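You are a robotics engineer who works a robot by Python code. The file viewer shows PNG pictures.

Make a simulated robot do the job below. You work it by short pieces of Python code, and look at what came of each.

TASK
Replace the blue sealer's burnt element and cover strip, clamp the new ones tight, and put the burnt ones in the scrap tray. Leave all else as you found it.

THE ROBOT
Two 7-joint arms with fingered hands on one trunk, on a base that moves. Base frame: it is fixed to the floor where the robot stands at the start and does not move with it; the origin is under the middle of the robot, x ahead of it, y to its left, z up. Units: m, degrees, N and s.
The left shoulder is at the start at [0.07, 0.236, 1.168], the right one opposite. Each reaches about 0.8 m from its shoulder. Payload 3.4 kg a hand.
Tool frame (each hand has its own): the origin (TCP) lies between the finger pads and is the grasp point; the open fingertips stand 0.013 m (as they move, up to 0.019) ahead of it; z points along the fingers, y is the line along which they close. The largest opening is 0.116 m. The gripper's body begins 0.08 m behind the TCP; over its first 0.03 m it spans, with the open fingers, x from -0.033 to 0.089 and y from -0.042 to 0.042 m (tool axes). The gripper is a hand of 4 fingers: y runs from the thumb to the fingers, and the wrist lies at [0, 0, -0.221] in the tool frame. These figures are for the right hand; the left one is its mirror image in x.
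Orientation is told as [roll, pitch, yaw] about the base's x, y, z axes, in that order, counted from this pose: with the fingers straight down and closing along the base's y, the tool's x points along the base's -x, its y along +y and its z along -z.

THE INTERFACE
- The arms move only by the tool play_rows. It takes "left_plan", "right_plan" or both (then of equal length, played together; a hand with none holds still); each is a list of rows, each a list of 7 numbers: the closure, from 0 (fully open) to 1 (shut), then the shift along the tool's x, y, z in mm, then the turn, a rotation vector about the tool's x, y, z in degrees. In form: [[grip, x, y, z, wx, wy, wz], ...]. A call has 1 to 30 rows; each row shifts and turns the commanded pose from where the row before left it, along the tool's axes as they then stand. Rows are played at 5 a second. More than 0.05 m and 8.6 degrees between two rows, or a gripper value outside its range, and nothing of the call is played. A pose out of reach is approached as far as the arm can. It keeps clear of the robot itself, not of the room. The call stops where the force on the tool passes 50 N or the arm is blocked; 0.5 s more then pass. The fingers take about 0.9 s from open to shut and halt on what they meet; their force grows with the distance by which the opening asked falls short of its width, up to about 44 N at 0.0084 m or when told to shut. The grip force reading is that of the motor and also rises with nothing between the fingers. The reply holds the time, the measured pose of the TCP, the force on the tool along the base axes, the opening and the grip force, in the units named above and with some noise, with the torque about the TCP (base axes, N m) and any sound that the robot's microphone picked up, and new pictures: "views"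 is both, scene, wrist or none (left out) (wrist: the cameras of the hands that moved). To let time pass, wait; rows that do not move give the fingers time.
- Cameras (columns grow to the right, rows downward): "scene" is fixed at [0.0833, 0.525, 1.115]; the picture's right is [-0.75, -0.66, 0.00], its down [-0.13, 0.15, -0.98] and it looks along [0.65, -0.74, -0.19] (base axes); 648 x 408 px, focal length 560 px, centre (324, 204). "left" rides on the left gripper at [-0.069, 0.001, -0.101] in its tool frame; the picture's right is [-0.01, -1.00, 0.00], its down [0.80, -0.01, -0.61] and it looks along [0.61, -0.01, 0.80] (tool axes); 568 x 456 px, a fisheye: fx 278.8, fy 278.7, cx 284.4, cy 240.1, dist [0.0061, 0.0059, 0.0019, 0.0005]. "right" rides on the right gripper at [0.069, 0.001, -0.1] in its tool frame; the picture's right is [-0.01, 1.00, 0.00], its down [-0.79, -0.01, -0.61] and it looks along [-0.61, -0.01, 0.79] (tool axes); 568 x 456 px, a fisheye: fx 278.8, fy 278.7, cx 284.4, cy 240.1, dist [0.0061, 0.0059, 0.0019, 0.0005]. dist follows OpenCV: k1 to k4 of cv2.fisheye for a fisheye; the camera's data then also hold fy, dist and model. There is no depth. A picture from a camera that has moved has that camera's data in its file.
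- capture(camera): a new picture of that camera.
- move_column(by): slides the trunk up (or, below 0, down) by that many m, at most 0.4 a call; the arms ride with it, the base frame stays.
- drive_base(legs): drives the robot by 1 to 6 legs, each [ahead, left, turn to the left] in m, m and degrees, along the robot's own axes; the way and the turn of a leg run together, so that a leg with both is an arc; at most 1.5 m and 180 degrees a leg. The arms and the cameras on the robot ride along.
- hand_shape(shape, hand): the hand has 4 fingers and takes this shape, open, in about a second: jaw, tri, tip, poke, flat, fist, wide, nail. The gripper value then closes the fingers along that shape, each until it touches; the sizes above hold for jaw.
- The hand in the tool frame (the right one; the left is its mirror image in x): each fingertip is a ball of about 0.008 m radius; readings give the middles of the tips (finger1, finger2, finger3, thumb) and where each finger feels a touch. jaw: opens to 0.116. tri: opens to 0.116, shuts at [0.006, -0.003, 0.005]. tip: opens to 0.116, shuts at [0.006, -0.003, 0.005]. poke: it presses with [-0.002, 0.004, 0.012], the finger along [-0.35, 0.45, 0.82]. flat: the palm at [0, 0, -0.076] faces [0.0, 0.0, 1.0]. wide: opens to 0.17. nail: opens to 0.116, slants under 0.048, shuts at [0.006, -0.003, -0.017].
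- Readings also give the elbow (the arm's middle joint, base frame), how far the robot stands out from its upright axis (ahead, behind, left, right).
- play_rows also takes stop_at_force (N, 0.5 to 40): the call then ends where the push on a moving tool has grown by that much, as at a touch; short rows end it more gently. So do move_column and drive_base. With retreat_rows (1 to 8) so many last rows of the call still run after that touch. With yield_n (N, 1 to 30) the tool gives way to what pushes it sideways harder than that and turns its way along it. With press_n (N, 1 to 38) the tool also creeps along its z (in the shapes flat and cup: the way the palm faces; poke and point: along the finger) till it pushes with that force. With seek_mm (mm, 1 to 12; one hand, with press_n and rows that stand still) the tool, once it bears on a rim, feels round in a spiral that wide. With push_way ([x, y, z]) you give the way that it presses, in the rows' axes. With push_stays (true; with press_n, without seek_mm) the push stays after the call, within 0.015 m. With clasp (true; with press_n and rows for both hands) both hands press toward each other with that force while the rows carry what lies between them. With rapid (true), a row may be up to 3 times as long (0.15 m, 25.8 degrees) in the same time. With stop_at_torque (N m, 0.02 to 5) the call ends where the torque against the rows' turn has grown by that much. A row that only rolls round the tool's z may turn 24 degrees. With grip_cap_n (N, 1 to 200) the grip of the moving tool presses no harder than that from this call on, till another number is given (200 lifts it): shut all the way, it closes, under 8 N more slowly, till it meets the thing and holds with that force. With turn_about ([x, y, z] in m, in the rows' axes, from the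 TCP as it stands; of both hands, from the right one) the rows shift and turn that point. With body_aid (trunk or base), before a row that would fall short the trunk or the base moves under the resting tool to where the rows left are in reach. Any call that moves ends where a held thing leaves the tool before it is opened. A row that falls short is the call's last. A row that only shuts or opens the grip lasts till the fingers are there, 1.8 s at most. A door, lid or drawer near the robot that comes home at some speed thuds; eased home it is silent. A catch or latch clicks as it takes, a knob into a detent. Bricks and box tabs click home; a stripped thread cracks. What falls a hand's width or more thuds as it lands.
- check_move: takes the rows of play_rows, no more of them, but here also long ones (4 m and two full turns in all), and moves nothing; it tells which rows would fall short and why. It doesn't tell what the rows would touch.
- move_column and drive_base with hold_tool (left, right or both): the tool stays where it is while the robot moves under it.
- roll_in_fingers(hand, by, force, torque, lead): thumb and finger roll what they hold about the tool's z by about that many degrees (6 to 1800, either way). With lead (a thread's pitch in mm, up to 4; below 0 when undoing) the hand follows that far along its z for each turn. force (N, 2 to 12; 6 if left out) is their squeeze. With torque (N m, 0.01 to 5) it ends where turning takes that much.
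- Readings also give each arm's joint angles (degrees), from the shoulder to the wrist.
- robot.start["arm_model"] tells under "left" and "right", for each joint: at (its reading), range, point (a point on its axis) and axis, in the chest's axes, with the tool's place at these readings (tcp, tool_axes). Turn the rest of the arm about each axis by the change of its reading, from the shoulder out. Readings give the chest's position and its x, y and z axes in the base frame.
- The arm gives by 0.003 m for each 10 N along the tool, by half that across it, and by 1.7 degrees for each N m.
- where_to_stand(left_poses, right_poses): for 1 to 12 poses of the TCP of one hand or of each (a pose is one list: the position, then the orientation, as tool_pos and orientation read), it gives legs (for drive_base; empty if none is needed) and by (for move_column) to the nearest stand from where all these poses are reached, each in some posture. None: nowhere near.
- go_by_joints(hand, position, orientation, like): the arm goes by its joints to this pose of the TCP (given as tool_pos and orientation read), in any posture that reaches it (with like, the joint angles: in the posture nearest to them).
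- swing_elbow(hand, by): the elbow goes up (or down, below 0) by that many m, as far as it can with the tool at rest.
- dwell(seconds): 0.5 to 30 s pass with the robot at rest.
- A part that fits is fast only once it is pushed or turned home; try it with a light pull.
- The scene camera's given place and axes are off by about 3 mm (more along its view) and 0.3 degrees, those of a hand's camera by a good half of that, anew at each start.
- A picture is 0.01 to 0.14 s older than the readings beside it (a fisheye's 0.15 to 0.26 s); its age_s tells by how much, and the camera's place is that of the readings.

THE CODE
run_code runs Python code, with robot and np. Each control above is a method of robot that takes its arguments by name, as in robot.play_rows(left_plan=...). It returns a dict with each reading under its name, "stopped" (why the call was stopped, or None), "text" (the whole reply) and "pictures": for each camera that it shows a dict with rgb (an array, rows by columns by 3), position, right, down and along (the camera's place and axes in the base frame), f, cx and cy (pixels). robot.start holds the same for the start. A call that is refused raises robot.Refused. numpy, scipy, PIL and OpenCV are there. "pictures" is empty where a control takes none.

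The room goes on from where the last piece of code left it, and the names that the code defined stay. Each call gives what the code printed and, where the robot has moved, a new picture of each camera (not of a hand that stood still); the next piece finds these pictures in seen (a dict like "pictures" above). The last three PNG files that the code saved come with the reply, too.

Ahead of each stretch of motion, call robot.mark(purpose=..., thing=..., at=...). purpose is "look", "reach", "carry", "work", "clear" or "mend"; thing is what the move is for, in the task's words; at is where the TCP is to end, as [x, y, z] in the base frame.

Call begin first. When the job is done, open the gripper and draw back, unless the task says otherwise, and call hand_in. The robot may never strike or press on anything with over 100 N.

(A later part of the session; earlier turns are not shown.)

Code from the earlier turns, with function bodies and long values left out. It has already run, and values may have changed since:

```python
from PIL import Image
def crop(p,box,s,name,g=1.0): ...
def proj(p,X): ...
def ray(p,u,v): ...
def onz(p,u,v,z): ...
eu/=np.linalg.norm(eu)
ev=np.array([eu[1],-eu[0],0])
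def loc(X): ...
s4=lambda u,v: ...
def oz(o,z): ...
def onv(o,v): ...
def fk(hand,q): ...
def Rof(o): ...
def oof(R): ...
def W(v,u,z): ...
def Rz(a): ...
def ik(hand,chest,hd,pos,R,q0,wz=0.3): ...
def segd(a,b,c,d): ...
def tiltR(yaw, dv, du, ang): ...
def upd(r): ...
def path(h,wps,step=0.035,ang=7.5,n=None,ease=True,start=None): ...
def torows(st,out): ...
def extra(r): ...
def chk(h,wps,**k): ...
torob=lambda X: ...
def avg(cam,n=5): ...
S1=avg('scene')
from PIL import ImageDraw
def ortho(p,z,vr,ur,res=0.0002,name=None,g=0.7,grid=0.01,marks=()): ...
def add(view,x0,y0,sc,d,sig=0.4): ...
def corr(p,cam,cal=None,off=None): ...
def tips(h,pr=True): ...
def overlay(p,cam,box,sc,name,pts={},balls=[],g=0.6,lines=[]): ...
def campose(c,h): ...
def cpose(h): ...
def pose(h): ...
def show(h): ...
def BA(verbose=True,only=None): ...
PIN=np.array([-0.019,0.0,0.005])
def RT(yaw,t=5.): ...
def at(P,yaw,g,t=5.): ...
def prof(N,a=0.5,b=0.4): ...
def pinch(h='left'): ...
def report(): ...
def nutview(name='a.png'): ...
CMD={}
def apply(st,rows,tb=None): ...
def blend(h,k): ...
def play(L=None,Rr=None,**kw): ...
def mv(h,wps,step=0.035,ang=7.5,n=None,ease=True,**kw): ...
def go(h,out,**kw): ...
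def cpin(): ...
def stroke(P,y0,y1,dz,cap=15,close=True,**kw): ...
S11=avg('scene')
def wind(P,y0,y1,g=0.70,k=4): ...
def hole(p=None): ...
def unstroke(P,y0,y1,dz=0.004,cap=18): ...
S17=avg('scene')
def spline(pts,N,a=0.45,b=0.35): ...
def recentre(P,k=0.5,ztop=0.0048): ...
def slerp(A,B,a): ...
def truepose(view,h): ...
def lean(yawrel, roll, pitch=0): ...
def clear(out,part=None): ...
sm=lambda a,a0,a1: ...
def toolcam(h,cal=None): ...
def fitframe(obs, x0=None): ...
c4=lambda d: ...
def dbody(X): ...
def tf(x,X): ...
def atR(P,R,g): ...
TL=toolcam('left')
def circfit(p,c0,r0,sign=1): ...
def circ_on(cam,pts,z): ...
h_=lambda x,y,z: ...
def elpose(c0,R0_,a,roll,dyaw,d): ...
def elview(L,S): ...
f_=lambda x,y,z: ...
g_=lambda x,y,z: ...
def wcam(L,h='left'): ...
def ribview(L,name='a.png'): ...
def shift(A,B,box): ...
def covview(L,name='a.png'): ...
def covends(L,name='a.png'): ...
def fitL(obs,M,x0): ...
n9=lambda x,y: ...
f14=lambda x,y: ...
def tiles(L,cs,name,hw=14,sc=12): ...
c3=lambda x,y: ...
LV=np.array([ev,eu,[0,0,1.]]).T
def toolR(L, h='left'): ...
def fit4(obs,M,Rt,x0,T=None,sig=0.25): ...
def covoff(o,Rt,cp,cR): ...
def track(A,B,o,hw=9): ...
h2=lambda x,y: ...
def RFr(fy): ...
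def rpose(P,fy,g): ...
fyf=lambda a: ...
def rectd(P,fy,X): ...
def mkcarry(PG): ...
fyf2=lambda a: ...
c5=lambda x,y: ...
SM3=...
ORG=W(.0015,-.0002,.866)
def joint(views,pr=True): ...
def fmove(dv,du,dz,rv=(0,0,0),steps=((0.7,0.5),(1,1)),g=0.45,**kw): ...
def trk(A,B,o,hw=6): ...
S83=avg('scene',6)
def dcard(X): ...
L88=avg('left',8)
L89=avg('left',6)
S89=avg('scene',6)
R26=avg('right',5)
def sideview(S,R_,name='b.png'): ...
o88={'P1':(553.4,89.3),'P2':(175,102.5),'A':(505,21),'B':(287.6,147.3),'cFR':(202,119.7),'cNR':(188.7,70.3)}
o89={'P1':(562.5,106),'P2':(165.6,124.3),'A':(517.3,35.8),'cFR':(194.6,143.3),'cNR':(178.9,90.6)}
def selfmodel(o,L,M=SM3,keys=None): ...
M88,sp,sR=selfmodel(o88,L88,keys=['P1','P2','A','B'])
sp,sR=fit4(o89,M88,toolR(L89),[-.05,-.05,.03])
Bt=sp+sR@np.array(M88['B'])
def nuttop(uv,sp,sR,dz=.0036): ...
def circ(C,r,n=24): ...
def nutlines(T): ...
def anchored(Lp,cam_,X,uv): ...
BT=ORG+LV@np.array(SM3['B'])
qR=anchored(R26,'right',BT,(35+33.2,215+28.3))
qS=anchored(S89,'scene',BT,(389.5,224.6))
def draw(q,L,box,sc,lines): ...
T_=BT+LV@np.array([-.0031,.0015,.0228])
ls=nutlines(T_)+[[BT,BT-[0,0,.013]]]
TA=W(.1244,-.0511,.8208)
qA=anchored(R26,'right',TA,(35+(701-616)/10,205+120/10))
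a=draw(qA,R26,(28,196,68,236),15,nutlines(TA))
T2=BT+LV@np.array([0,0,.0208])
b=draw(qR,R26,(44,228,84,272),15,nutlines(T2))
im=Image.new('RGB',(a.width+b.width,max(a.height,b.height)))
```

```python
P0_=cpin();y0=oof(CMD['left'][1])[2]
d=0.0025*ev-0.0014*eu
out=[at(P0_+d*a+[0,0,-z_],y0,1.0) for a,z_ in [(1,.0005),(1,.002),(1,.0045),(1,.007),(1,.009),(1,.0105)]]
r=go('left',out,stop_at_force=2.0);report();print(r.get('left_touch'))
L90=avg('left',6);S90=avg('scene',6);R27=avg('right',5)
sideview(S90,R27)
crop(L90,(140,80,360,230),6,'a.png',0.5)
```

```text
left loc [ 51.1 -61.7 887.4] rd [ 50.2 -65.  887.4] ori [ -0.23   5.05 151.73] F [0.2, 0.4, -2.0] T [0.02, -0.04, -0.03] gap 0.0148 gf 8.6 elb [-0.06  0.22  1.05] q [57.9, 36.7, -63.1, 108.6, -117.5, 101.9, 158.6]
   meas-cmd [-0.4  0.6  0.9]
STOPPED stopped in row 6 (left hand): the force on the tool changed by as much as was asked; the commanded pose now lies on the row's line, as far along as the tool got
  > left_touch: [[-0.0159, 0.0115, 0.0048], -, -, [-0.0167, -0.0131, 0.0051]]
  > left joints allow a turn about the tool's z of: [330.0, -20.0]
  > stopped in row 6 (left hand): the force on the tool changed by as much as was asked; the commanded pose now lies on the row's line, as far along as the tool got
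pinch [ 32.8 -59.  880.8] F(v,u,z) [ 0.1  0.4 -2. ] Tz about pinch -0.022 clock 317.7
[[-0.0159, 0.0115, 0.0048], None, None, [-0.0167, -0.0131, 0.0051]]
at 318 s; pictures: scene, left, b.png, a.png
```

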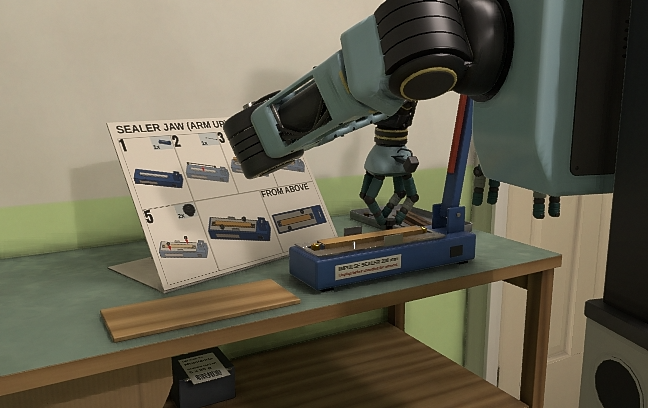

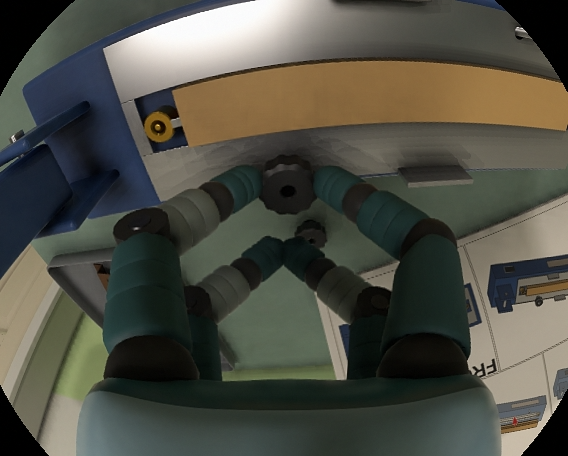

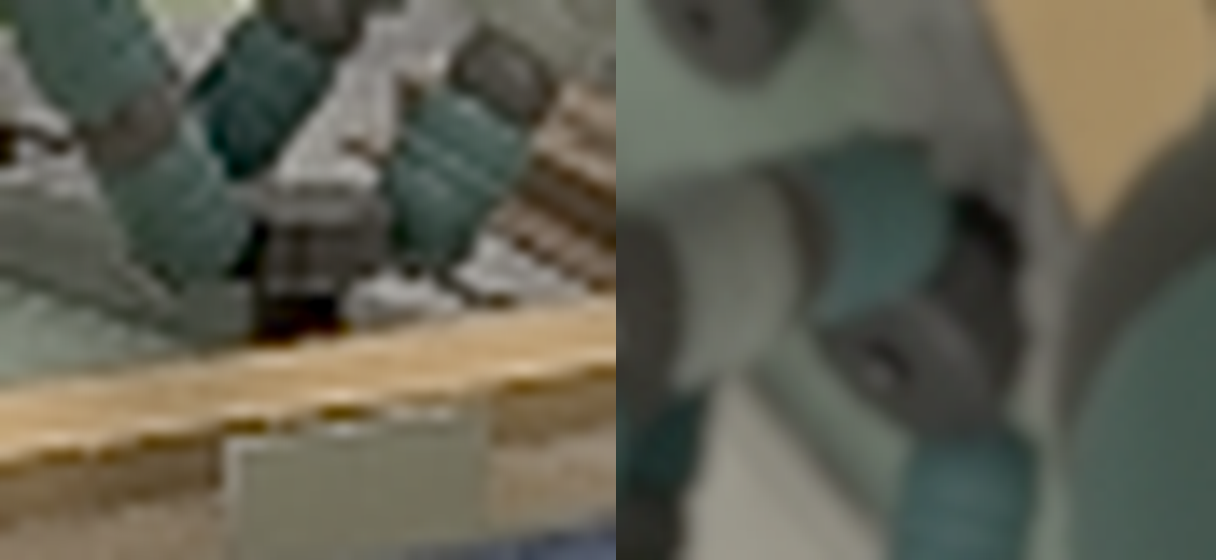

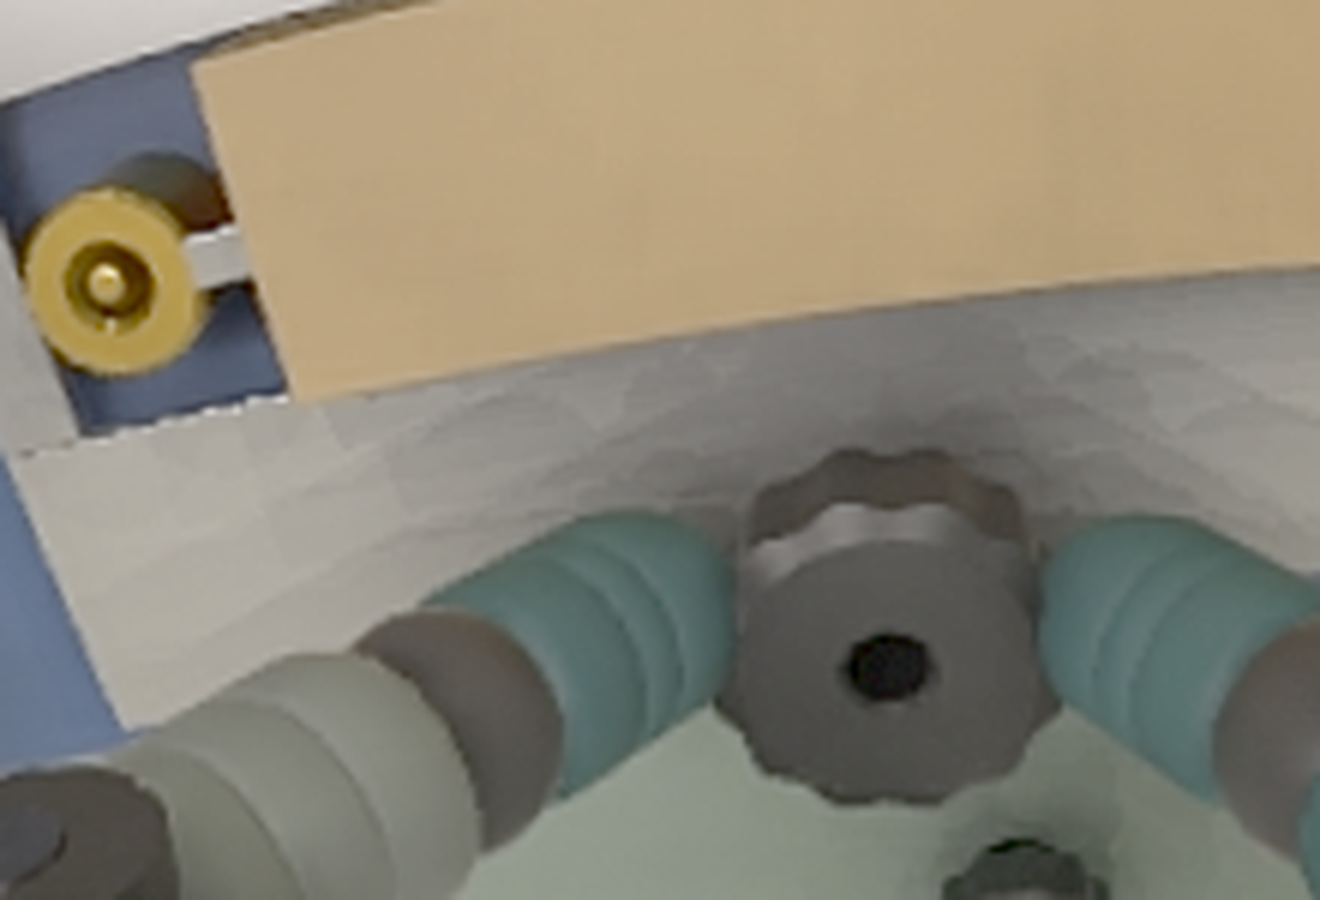

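```python
cam=wcam(L90);pin_=pinch();NT=onz(cam,288.0,191.4,pin_[2]+.0033);off=NT-pin_;off[2]=0
print('axis off',1000*off@ev,1000*off@eu,(1000*loc(NT)).round(1))
p0,R0_=CMD['left'];AX=cpin()+off;PINx=R0_.T@(AX-p0);y0=oof(R0_)[2]
def atx(P,yaw,g,pin): R=RT(yaw,5);return (np.array(P)-R@pin,R,g)
y1=-170;N=int(np.ceil(abs(y1-y0)/22+1.1))
out=[atx(AX+[0,0,-.0008*min(1,6*a)-.0009*a],y0+(y1-y0)*a,1.0,PINx) for a in prof(N,0.4,0.5)]
print(robot.check_move(left_plan=torows(CMD['left'],out))['text'][:60])
robot.mark(purpose="work",thing="thumb nut",at=[float(x) for x in out[-1][0]])
r=go('left',out,rapid=True,grip_cap_n=18);report();print(r.get('left_touch'))
L91=nutview('a.png');print(hole(L91));S91=avg('scene',6);R28=avg('right',5)
sideview(S91,R28)
```

```text
axis off 1.9614469667551606 0.31501539924917765 [ 34.8 -58.7 884.1]
every row is in reach
left fingertips at the last pose, as n
left loc [ 47.3 -52.1 886.4] rd [ 49.6 -54.4 885.6] ori [   0.24    5.06 -169.82] F [-0.9, -0.6, -0.1] T [0.02, -0.01, 0.03] gap 0.0145 gf 8.0 elb [-0.04  0.24  1.11] q [77.0, 41.0, -85.1, 108.4, -105.2, 91.2, -158.0]
   meas-cmd [-2.2 -1.1  0.1]
  > left_touch: [[-0.0163, 0.0112, 0.0043], -, -, [-0.0152, -0.0126, 0.0029]]
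  > left joints allow a turn about the tool's z of: [10.0, -340.0]
pinch [ 31.3 -61.3 879.8] F(v,u,z) [-0.6 -0.9 -0.1] Tz about pinch 0.022 clock 321.5
[[-0.0163, 0.0112, 0.0043], None, None, [-0.0152, -0.0126, 0.0029]]
(np.float64(287.28767123287673), np.float64(194.53424657534248))
at 322 s; pictures: scene, left, a.png, b.png
```

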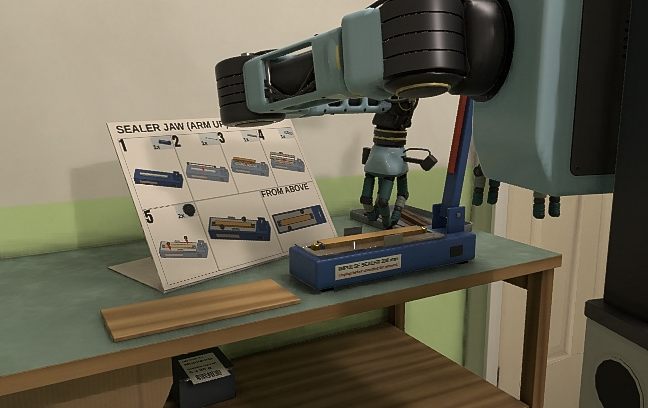

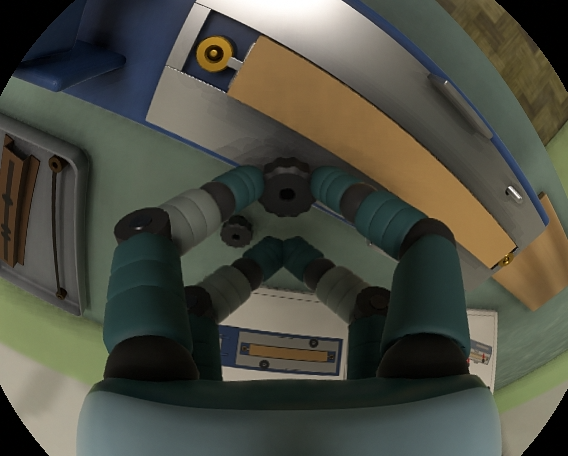

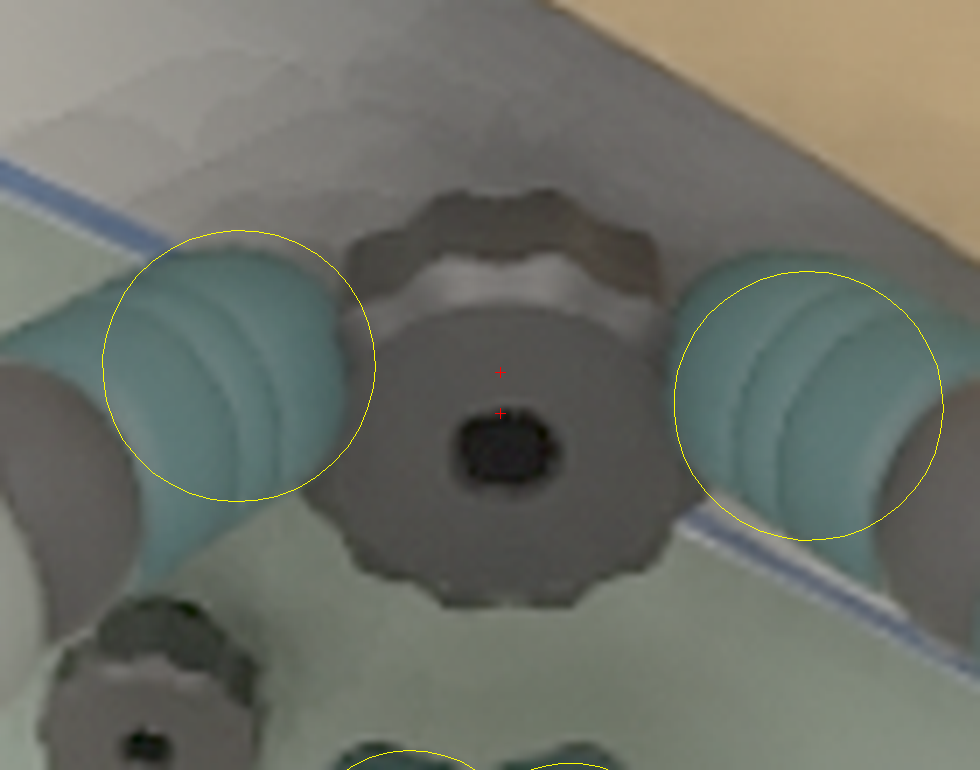

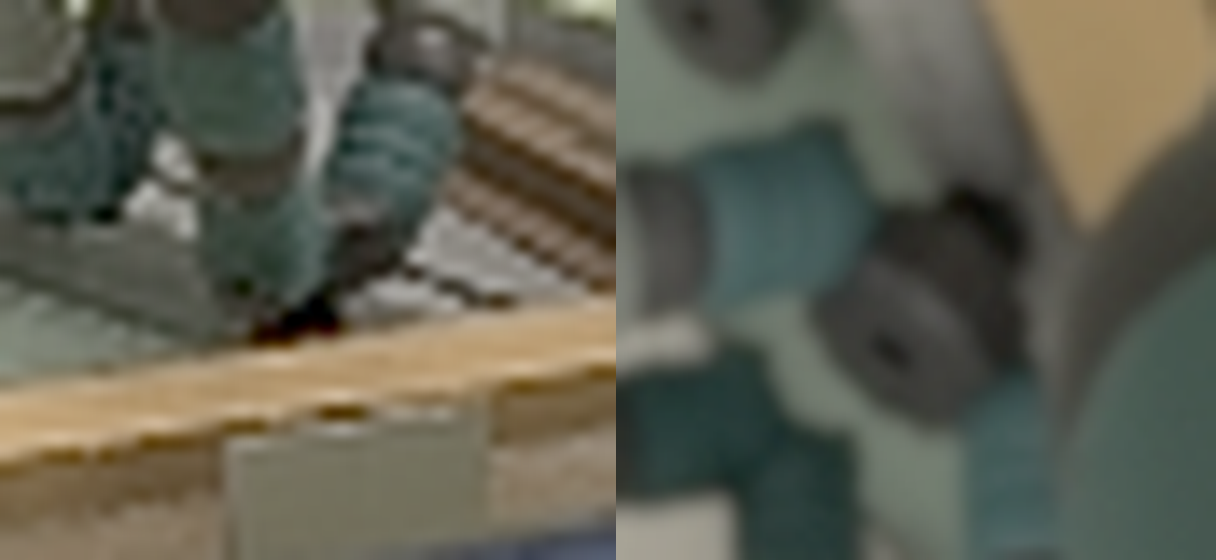

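```python
PBn=W(.0352,-.0592,.8787)
r=wind(PBn,-170,152,k=2)
L92=nutview('a.png');print(hole(L92));R29=avg('right',6);S92=avg('scene',6)
P2_,e=recentre(PBn,0.7,0.0045);print((1000*loc(P2_)).round(1))
sideview(S92,R29)
```

```text
left loc [ 55.1 -61.3 883.5] rd [ 54.5 -63.  884.6] ori [  0.39   4.95 152.35] F [0.7, 0.6, -0.2] T [-0.01, 0.01, -0.02] gap 0.0351 gf 0.0 elb [-0.06  0.23  1.05] q [57.7, 37.1, -62.9, 107.9, -117.4, 100.9, 158.3]
   meas-cmd [ 1.6  0.6 -1.9]
  > left joints allow a turn about the tool's z of: [330.0, -20.0]
pinch [ 36.8 -58.8 876.8] F(v,u,z) [ 0.5  0.8 -0.2] Tz about pinch -0.004 clock 325.4
(np.float64(286.33660130718954), np.float64(187.40196078431373))
hole [286.3 187.4] off -0.7 0.0
[ 34.7 -59.2 878.7]
at 325 s; pictures: scene, left, a.png, b.png
```

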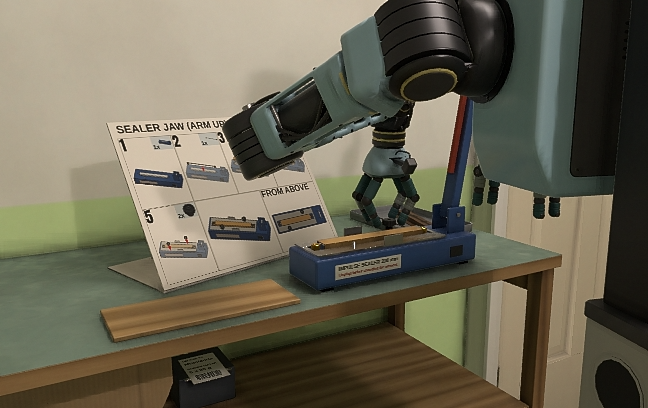

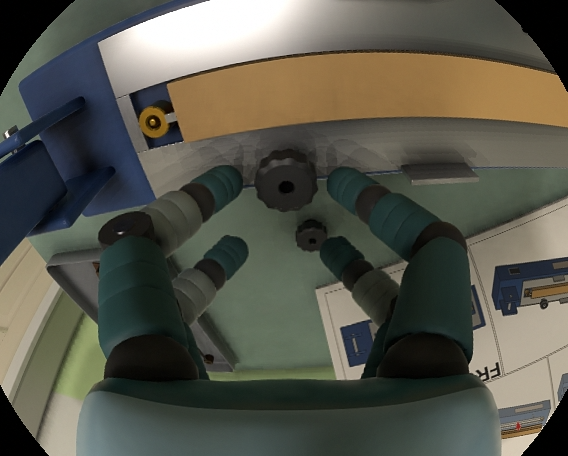

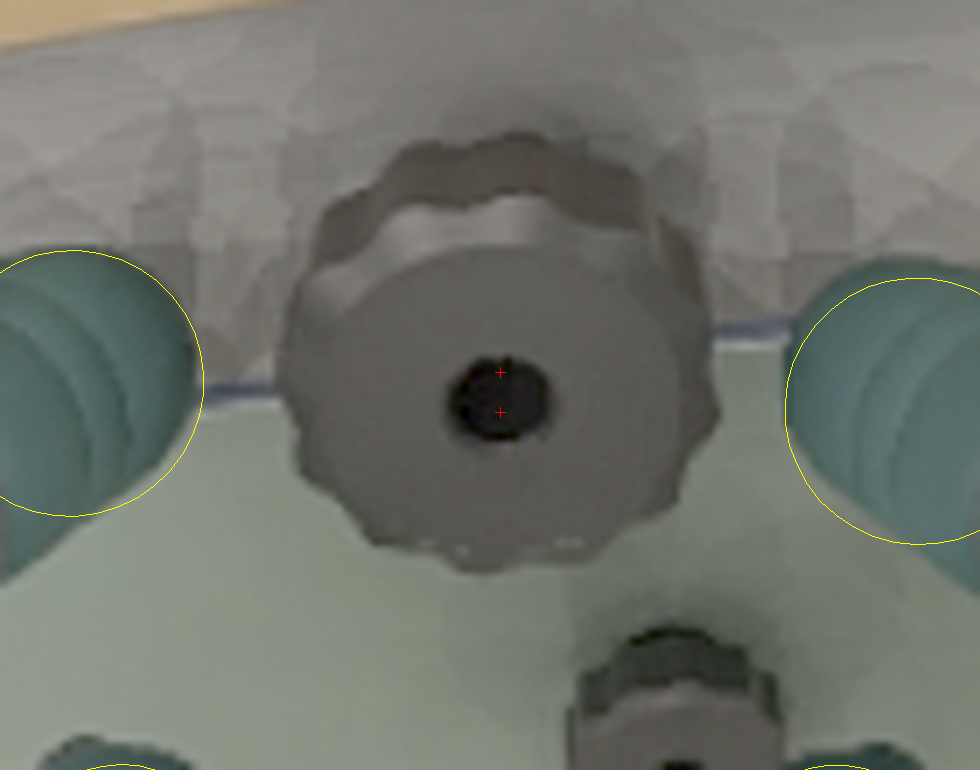

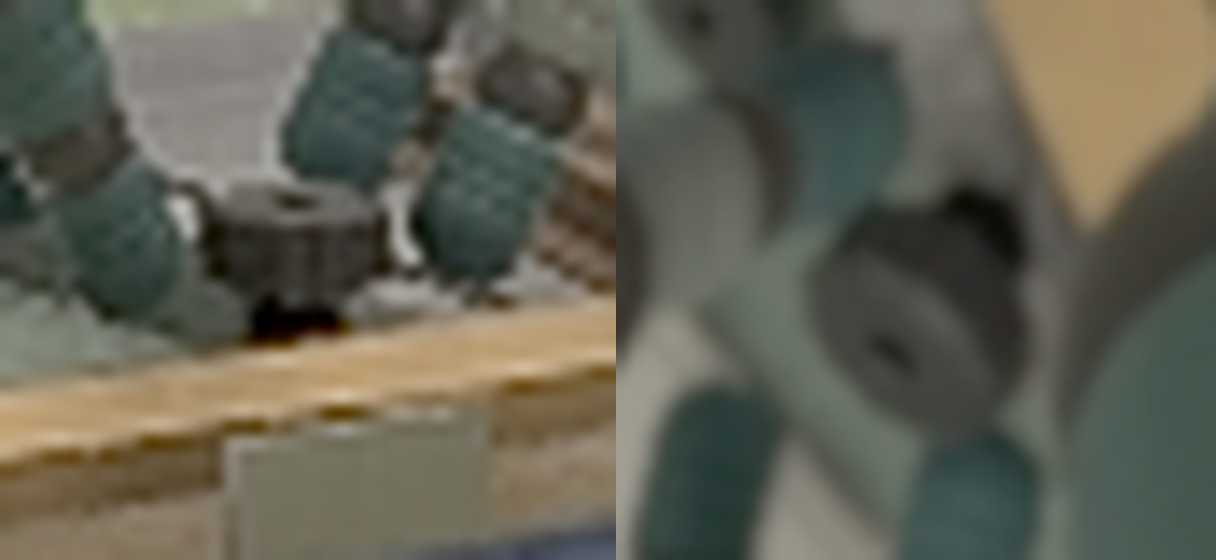

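```python
names=['S1','S4','S11','S12','S14','S15','S17','S92']
ims=[crop(globals()[n_],(340,205,412,255),6,'c.png',0.55) for n_ in names]
w,hh_=ims[0].size
im=Image.new('RGB',(w*3,hh_*3))
for k,i in enumerate(ims):
    ImageDraw.Draw(i).text((5,5),names[k],fill=(255,0,0));im.paste(i,((k%3)*w,(k//3)*hh_))
im.save('c.png')
for n_ in names: print(n_,np.round(globals()[n_]['position'],4))
```

```text
S1 [0.0833 0.525  1.115 ]
S4 [0.0833 0.525  1.115 ]
S11 [0.0833 0.525  1.115 ]
S12 [0.0833 0.525  1.115 ]
S14 [0.0833 0.525  1.115 ]
S15 [0.0833 0.525  1.115 ]
S17 [0.0833 0.525  1.115 ]
S92 [0.0833 0.525  1.115 ]
at 325 s; pictures: c.png
```

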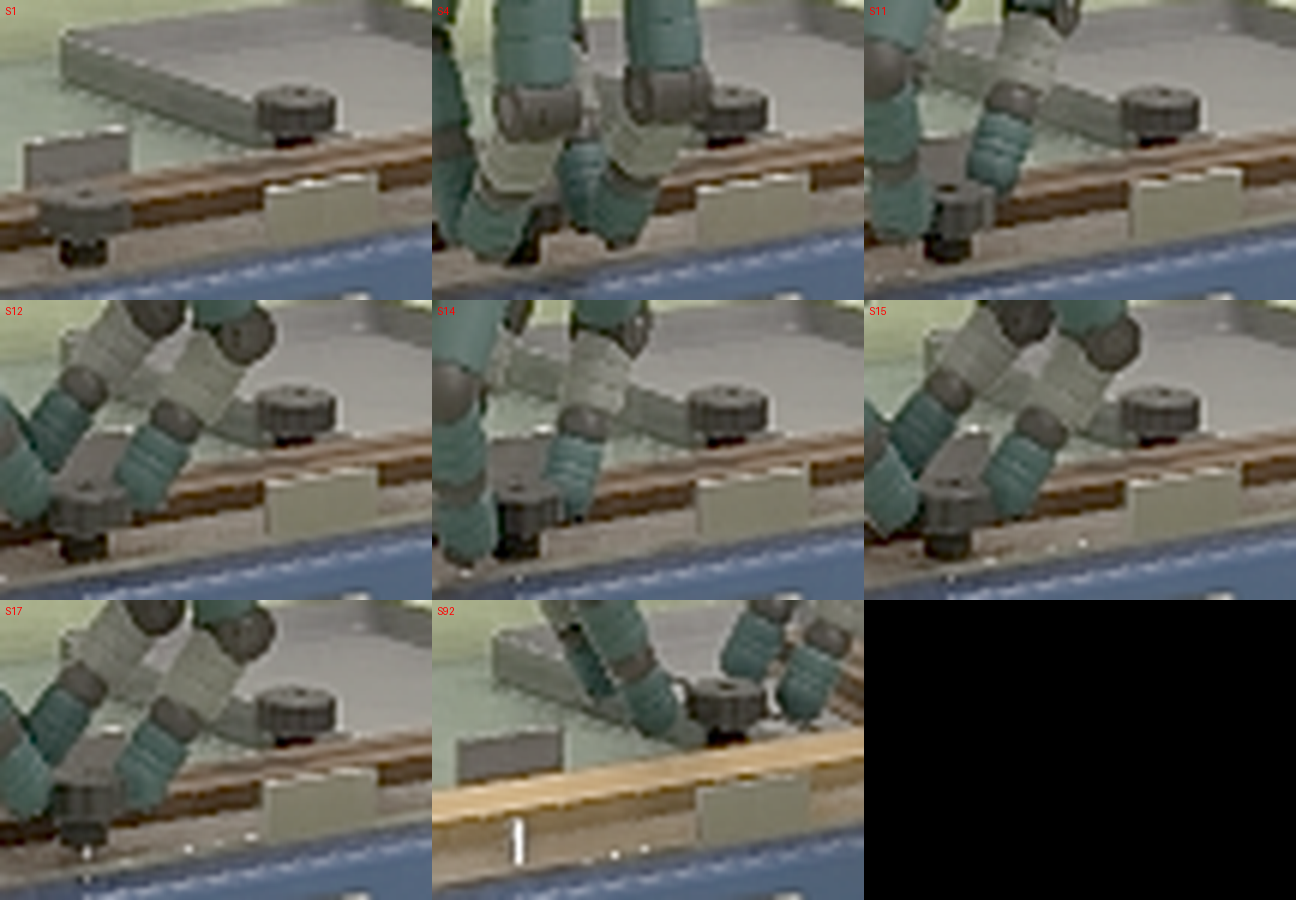

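```python
print('bg',shift(S1,S92,(345,208,362,216)),shift(S1,S92,(445,208,470,232)))
print('nut',shift(S1,S92,(384,218,395,227)),shift(S11,S92,(384,218,395,227)))
def prof_v(S,x0=386,x1=394,y0=212,y1=232): return S['rgb'][y0:y1,x0:x1].astype(float).mean((1,2)).round(0)
for n_ in ['S1','S11','S17','S92']: print(n_,prof_v(globals()[n_]))
```

```text
bg (array([-0.17,  0.  ]), 0.87) (array([0., 0.]), 0.97)
nut (array([-1.67, -0.83]), 0.78) (array([-1.5 , -0.83]), 0.78)
S1 [ 84.  87.  90.  92.  92.  97. 105.  76.  47.  64.  45.  13.  18.  18.  17.  25.   9.  36.  76.  39.]
S11 [ 84.  87.  91.  92.  93.  97. 104.  83.  47.  64.  47.  13.  17.  19.  17.  25.  11.  39.  75.  39.]
S17 [ 87.  89.  91.  92.  94.  97. 105.  83.  48.  64.  47.  12.  17.  19.  17.  25.  11.  42.  75.  38.]
S92 [ 54.  52.  47.  46.  43.  54.  55.  40.  52.  17.  16.  15.  16.  16.  22.  10.   9.  58. 121. 109.]
at 325 s; pictures: none, as the robot has not moved
```

```python
PBn=cpin()-0.0016*ev+np.array([0,0,.0016])
print((1000*loc(PBn)).round(1))
r=stroke(PBn,152,-170,-0.0009,cap=18);print(r.get('left_touch'),hole())
PBn=PBn+[0,0,-.0009]
r=wind(PBn,-170,152,k=2)
P2_,e=recentre(PBn,0.6,0.0055)
S93=avg('scene',6);print(prof_v(S93))
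L93=nutview('a.png')
```

```text
[ 34.  -59.1 879.8]
left loc [ 51.9 -48.2 885.7] rd [ 52.8 -51.4 886.3] ori [  -0.19    5.   -170.22] F [2.9, 2.4, -0.4] T [-0.03, -0.05, -0.02] gap 0.0145 gf 18.4 elb [-0.04  0.24  1.11] q [77.3, 40.9, -85.2, 107.8, -104.9, 91.6, -158.9]
   meas-cmd [1.8 1.7 0.1]
  > left_touch: [[-0.0179, 0.0114, 0.004], -, -, [-0.0181, -0.0126, 0.0039]]
  > left joints allow a turn about the tool's z of: [10.0, -340.0]
pinch [ 35.8 -57.3 879. ] F(v,u,z) [ 1.9  3.2 -0.4] Tz about pinch 0.015 clock 329.5
[[-0.0179, 0.0114, 0.004], None, None, [-0.0181, -0.0126, 0.0039]] (np.float64(285.5), np.float64(186.1095890410959))
left loc [ 51.8 -61.3 885.2] rd [ 52.2 -64.2 884. ] ori [  0.04   5.01 152.22] F [-0.6, 0.3, -0.4] T [-0.02, -0.02, -0.02] gap 0.0365 gf 0.1 elb [-0.06  0.22  1.05] q [57.5, 36.8, -62.7, 108.5, -117.7, 101.6, 158.6]
   meas-cmd [-0.5  0.5 -0.4]
  > left joints allow a turn about the tool's z of: [330.0, -20.0]
pinch [ 33.5 -58.7 878.5] F(v,u,z) [-0.7  0.1 -0.4] Tz about pinch -0.020 clock 334.0
hole [288.9 190.3] off 0.1 0.9
[ 53.  50.  50.  47.  53.  68.  70.  40.  60.  33.  10.  13.  14.  14.  15.  11.  10.  58. 121. 109.]
at 334 s; pictures: scene, a.png
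```

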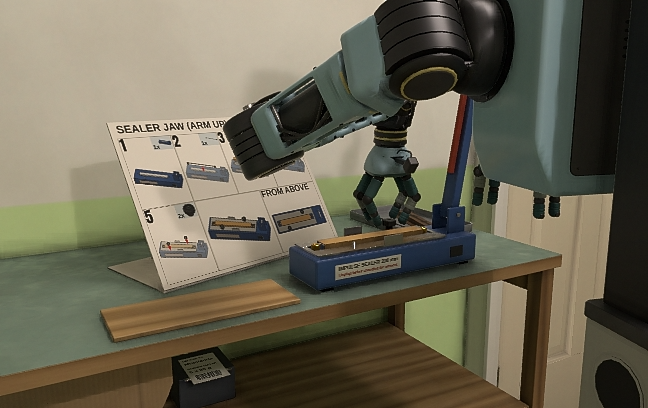

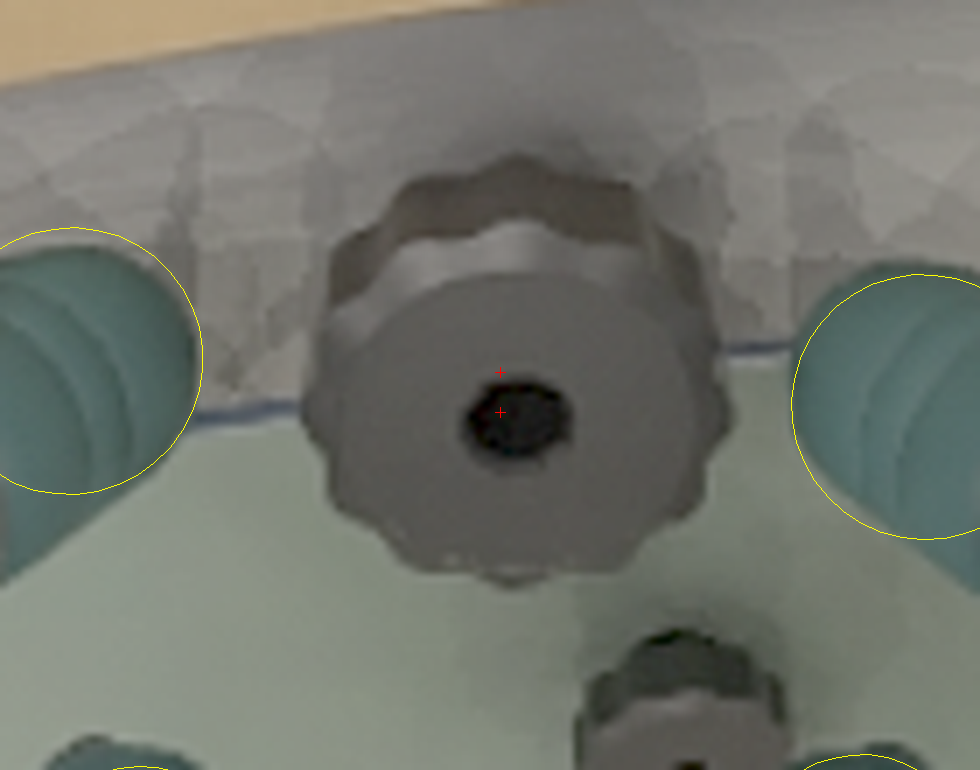

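```python
PBn=P2_.copy()
r=stroke(PBn,152,-170,-0.0009,cap=18);print(r.get('left_touch'),hole())
PBn=PBn+[0,0,-.0009]
r=wind(PBn,-170,152,k=2)
P2_,e=recentre(PBn,0.6,0.0055)
S94=avg('scene',6);print(prof_v(S94))
L94=nutview('a.png')
def tabh(S): return shift(S83,S,(384,233,404,246)),shift(S83,S,(342,224,363,233))
print(tabh(S94))
```

```text
left loc [ 52.  -50.2 884.7] rd [ 52.  -52.6 885.3] ori [  -0.07    5.09 -170.08] F [2.6, -0.8, 0.8] T [-0.03, -0.12, 0.04] gap 0.0174 gf 18.2 elb [-0.04  0.23  1.11] q [77.0, 41.0, -85.1, 108.0, -105.3, 91.5, -158.6]
   meas-cmd [ 1.9 -0.8  0. ]
  > left_touch: [[-0.0177, 0.0122, 0.0044], -, -, [-0.0192, -0.0118, 0.0036]]
  > left joints allow a turn about the tool's z of: [10.0, -340.0]
pinch [ 35.9 -59.4 878. ] F(v,u,z) [2.7 0.1 0.8] Tz about pinch 0.017 clock 338.1
[[-0.0177, 0.0122, 0.0044], None, None, [-0.0192, -0.0118, 0.0036]] (np.float64(286.27702702702703), np.float64(186.29054054054055))
left loc [ 52.7 -61.7 884.3] rd [ 52.1 -62.8 883.4] ori [  0.31   5.1  152.29] F [0.1, -0.9, 0.0] T [0.04, -0.03, -0.01] gap 0.0343 gf 0.0 elb [-0.06  0.22  1.05] q [57.8, 37.1, -63.1, 108.4, -117.3, 101.1, 158.7]
   meas-cmd [ 0.4 -0.5 -0.4]
  > left joints allow a turn about the tool's z of: [330.0, -20.0]
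pinch [ 34.4 -59.1 877.6] F(v,u,z) [ 0.4 -0.8  0. ] Tz about pinch -0.024 clock 342.6
hole [286.6 190.2] off -0.1 0.0
[ 55.  54.  50.  50.  50.  54.  60.  48.  59.  47.  10.  14.  15.  14.  24.  10.   9.  57. 121. 108.]
((array([0.33, 0.  ]), 0.93), (array([0., 0.]), 0.98))
at 343 s; pictures: scene, a.png
```

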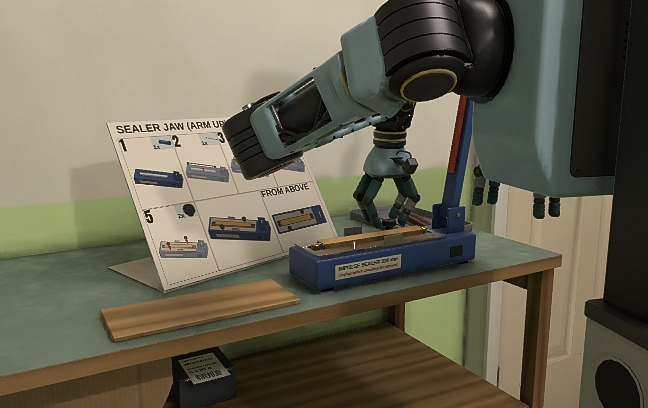

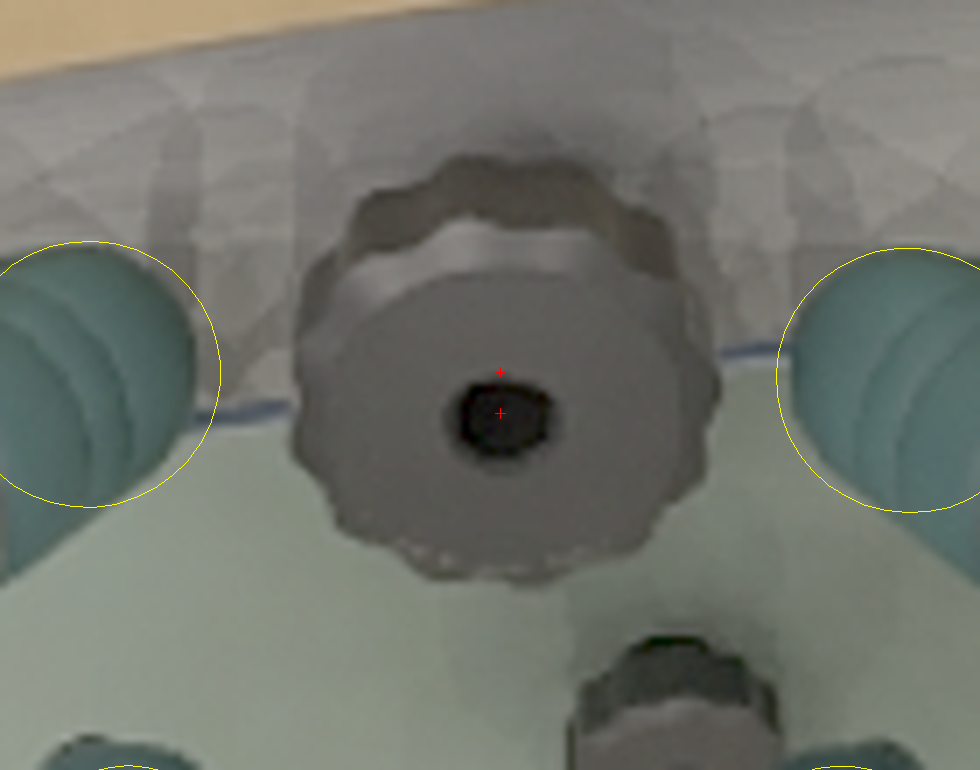

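```python
PBn=P2_.copy();PBn[2]=cpin()[2]+0.0005
print((1000*loc(PBn)).round(1))
r=stroke(PBn,152,-170,-0.0009,cap=18,stop_at_torque=0.25);print(r.get('left_touch'),hole())
S95=avg('scene',6);print(tabh(S95))
```

```text
[ 34.  -58.5 878.4]
left loc [ 50.5 -49.4 885. ] rd [ 51.8 -52.  883.2] ori [  -0.07    5.01 -170.09] F [5.0, 0.8, -0.7] T [-0.05, -0.02, 0.05] gap 0.0138 gf 17.9 elb [-0.04  0.24  1.11] q [77.1, 41.2, -85.1, 108.1, -105.0, 91.4, -158.8]
   meas-cmd [ 0.4 -0.   0.8]
  > left_touch: [[-0.0186, 0.013, 0.0048], -, -, [-0.0178, -0.0108, 0.0039]]
  > left joints allow a turn about the tool's z of: [10.0, -340.0]
pinch [ 34.4 -58.5 878.3] F(v,u,z) [ 4.4  2.4 -0.7] Tz about pinch 0.049 clock 346.7
[[-0.0186, 0.013, 0.0048], None, None, [-0.0178, -0.0108, 0.0039]] (np.float64(283.781045751634), np.float64(186.40849673202615))
((array([0.17, 0.  ]), 0.94), (array([0., 0.]), 0.98))
at 347 s; pictures: scene, left
```

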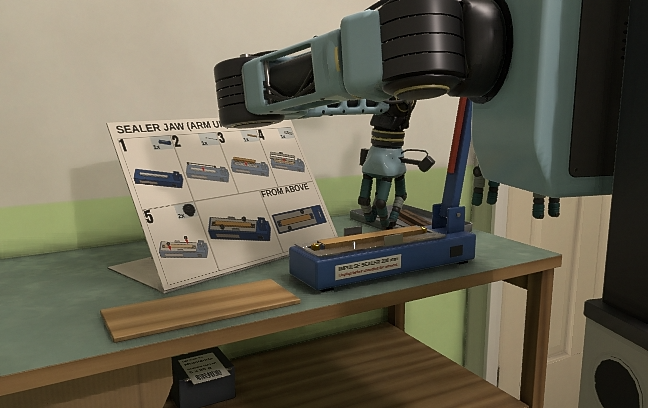

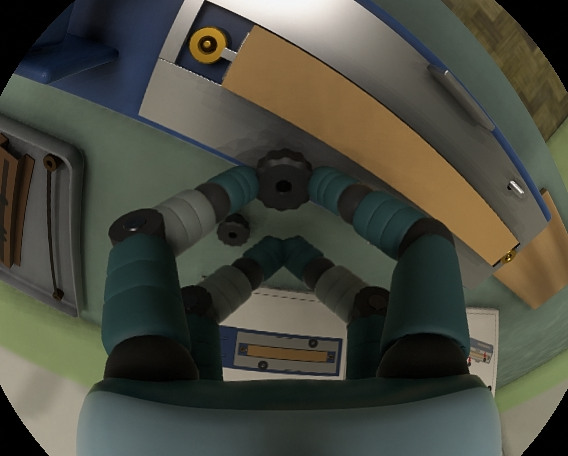

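```python
PBn=PBn+[0,0,.0002]
r=wind(PBn,-170,152,k=2)
P2_,e=recentre(PBn,0.6,0.004)
S96=avg('scene',10);print(prof_v(S96));print(prof_v(S17))
L96=nutview('a.png');R30=avg('right',8)
print(tabh(S96))
sideview(S96,R30)
```

```text
left loc [ 52.7 -61.4 885.3] rd [ 54.  -63.9 886.6] ori [ -0.     5.33 152.29] F [0.1, 0.8, 0.8] T [-0.03, 0.03, 0.02] gap 0.0341 gf 0.0 elb [-0.06  0.23  1.04] q [56.5, 36.5, -61.3, 108.5, -118.6, 102.3, 158.1]
   meas-cmd [ 0.4 -0.2  0. ]
  > left joints allow a turn about the tool's z of: [330.0, -20.0]
pinch [ 34.4 -58.8 878.6] F(v,u,z) [-0.2  0.8  0.8] Tz about pinch 0.034 clock 352.2
hole [286.3 186.4] off -1.0 0.0
[ 49.  45.  44.  45.  46.  59.  95.  55.  55.  54.  12.  12.  14.  14.  19.  15.   9.  58. 122. 110.]
[ 87.  89.  91.  92.  94.  97. 105.  83.  48.  64.  47.  12.  17.  19.  17.  25.  11.  42.  75.  38.]
((array([0.5, 0. ]), 0.92), (array([0., 0.]), 0.99))
at 352 s; pictures: scene, left, a.png, b.png
```

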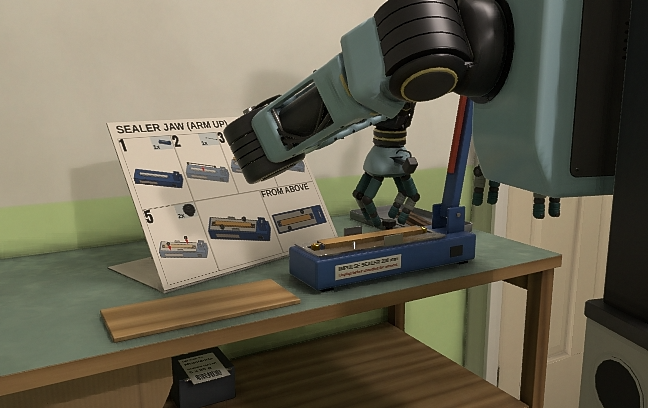

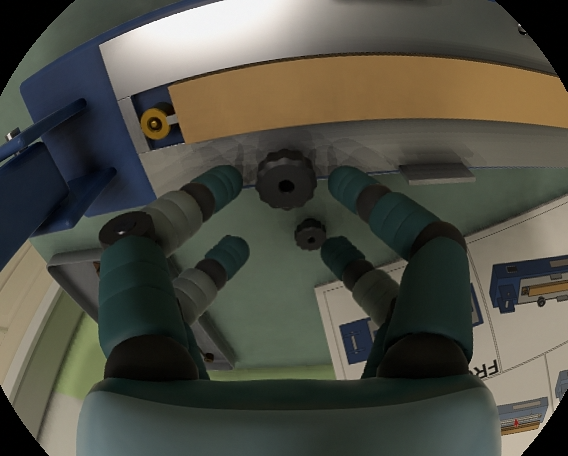

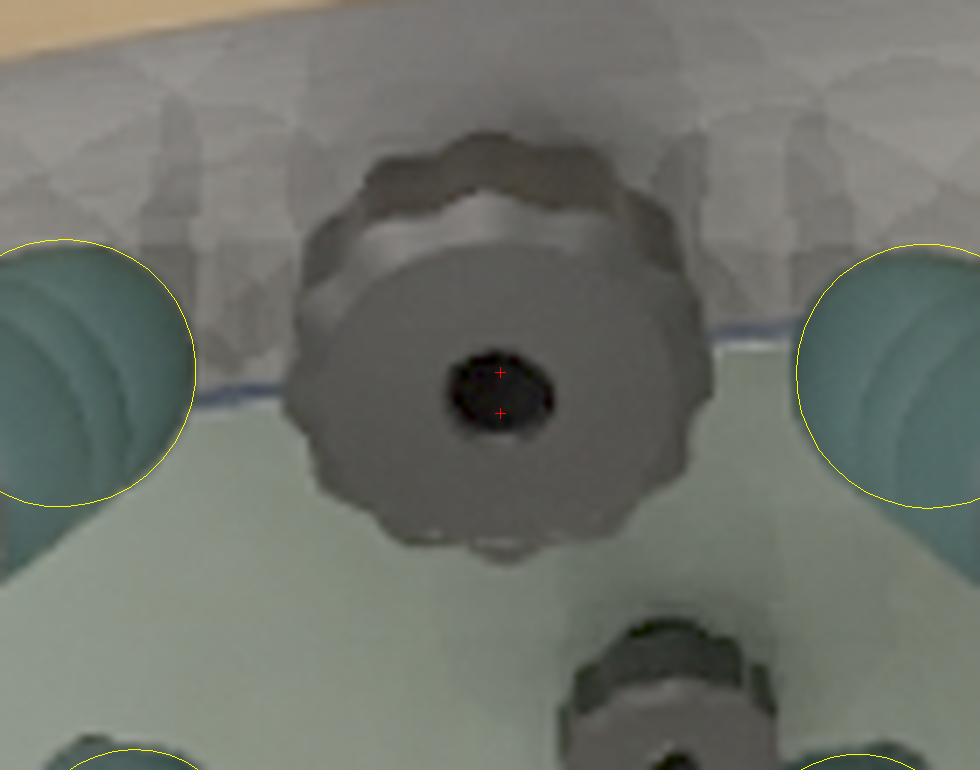

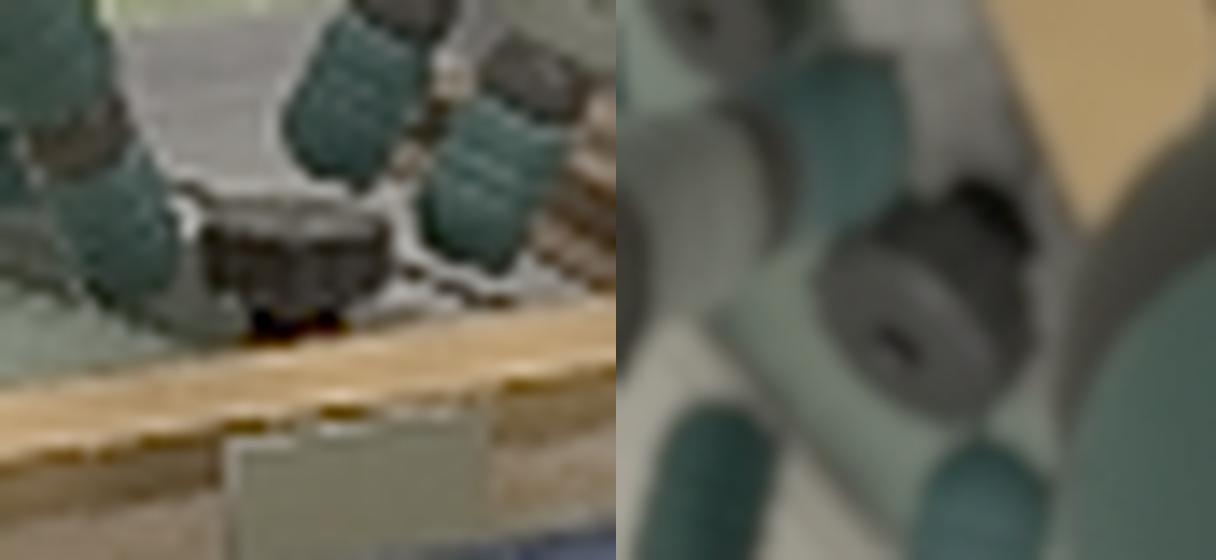

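```python
PBn=P2_.copy();PBn[2]=cpin()[2]-0.0002
r=stroke(PBn,152,-170,-0.0007,cap=18,stop_at_torque=0.25);print(r.get('left_touch'),hole())
S97=avg('scene',8);print(tabh(S97))
```

```text
left loc [ 51.3 -50.6 883.3] rd [ 52.7 -51.5 885.4] ori [   0.17    5.05 -170.04] F [1.2, 0.6, -0.7] T [-0.03, -0.07, 0.05] gap 0.0153 gf 18.2 elb [-0.04  0.23  1.11] q [76.6, 41.1, -84.5, 108.3, -105.5, 91.7, -158.6]
   meas-cmd [ 1.8 -1.3 -1. ]
  > left_touch: [[-0.0185, 0.0128, 0.004], -, -, [-0.0171, -0.0123, 0.0039]]
  > left joints allow a turn about the tool's z of: [10.0, -340.0]
pinch [ 35.2 -59.8 876.7] F(v,u,z) [ 0.9  1.  -0.7] Tz about pinch 0.057 clock 356.4
[[-0.0185, 0.0128, 0.004], None, None, [-0.0171, -0.0123, 0.0039]] (np.float64(284.9195804195804), np.float64(186.9965034965035))
((array([0.33, 0.  ]), 0.91), (array([0., 0.]), 0.98))
at 356 s; pictures: scene, left
```

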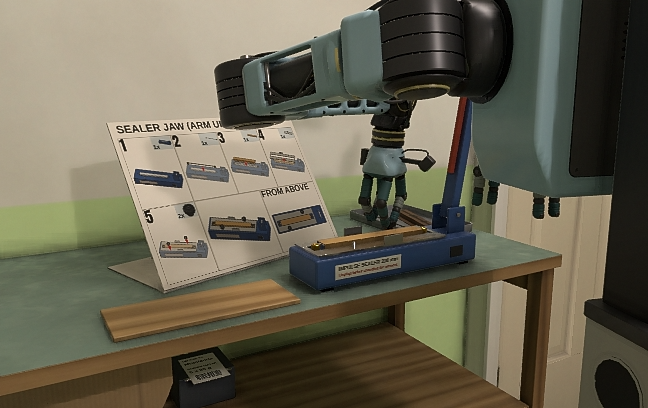

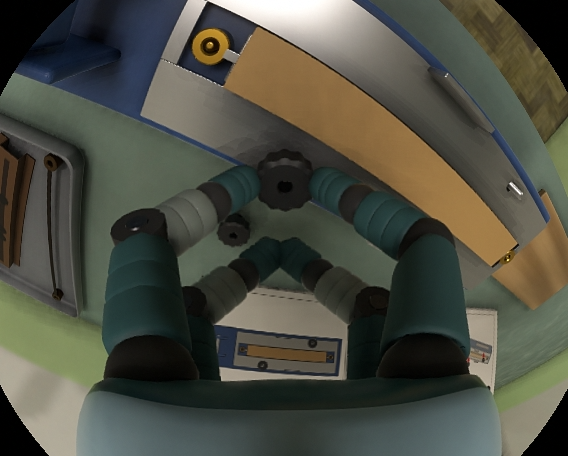

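```python
P0_=cpin();y0=oof(CMD['left'][1])[2];YA=125.
PA=W(.1244,-.0511,.836)
pp,f=spline([P0_,P0_+[0,0,.035],W(.085,-.055,.925),PA+[0,0,.06],PA],14,0.4,0.35)
out=[at(P0_,y0,0.68)]+[at(q,y0+(YA-y0)*b,0.68) for q,b in zip(pp,prof(14,0.4,0.4))]
clear(out)
rows=torows(CMD['left'],out);print(np.linalg.norm(np.array(rows)[:,4:],axis=1).max())
print(robot.check_move(left_plan=rows)['text'][:100])
```

```text
[ 50. -50. 884.] hand-arm 0.070 part-arm 0.070 card 0.124 fore 0.148 reach 0.386 low 0.871
[ 49. -47. 889.] hand-arm 0.057 part-arm 0.057 card 0.123 fore 0.149 reach 0.386 low 0.876
[ 47. -42. 900.] hand-arm 0.040 part-arm 0.040 card 0.126 fore 0.152 reach 0.388 low 0.887
[ 49. -39. 908.] hand-arm 0.045 part-arm 0.045 card 0.132 fore 0.157 reach 0.394 low 0.895
[ 52. -39. 913.] hand-arm 0.077 part-arm 0.077 card 0.137 fore 0.162 reach 0.403 low 0.900
[ 58. -42. 914.] hand-arm 0.079 part-arm 0.079 card 0.125 fore 0.168 reach 0.413 low 0.901
[ 65. -47. 913.] hand-arm 0.094 part-arm 0.094 card 0.117 fore 0.174 reach 0.423 low 0.900
[ 74. -53. 908.] hand-arm 0.081 part-arm 0.081 card 0.104 fore 0.179 reach 0.433 low 0.895
[ 85. -60. 901.] hand-arm 0.094 part-arm 0.094 card 0.093 fore 0.184 reach 0.442 low 0.888
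[ 97. -65. 892.] hand-arm 0.111 part-arm 0.111 card 0.083 fore 0.186 reach 0.449 low 0.879
[109. -69. 882.] hand-arm 0.105 part-arm 0.105 card 0.070 fore 0.188 reach 0.456 low 0.869
[121. -70. 871.] hand-arm 0.098 part-arm 0.098 card 0.060 fore 0.188 reach 0.461 low 0.858
[130. -68. 859.] hand-arm 0.102 part-arm 0.102 card 0.056 fore 0.188 reach 0.465 low 0.846
[138. -64. 847.] hand-arm 0.115 part-arm 0.115 card 0.032 fore 0.187 reach 0.468 low 0.834
[140. -62. 843.] hand-arm 0.111 part-arm 0.111 card 0.026 fore 0.186 reach 0.469 low 0.830
23.04760541352986
every row is in reach
left fingertips at the last pose, as now bent (base frame): [[0.724, -0.342, 0
at 356 s; pictures: scene
```

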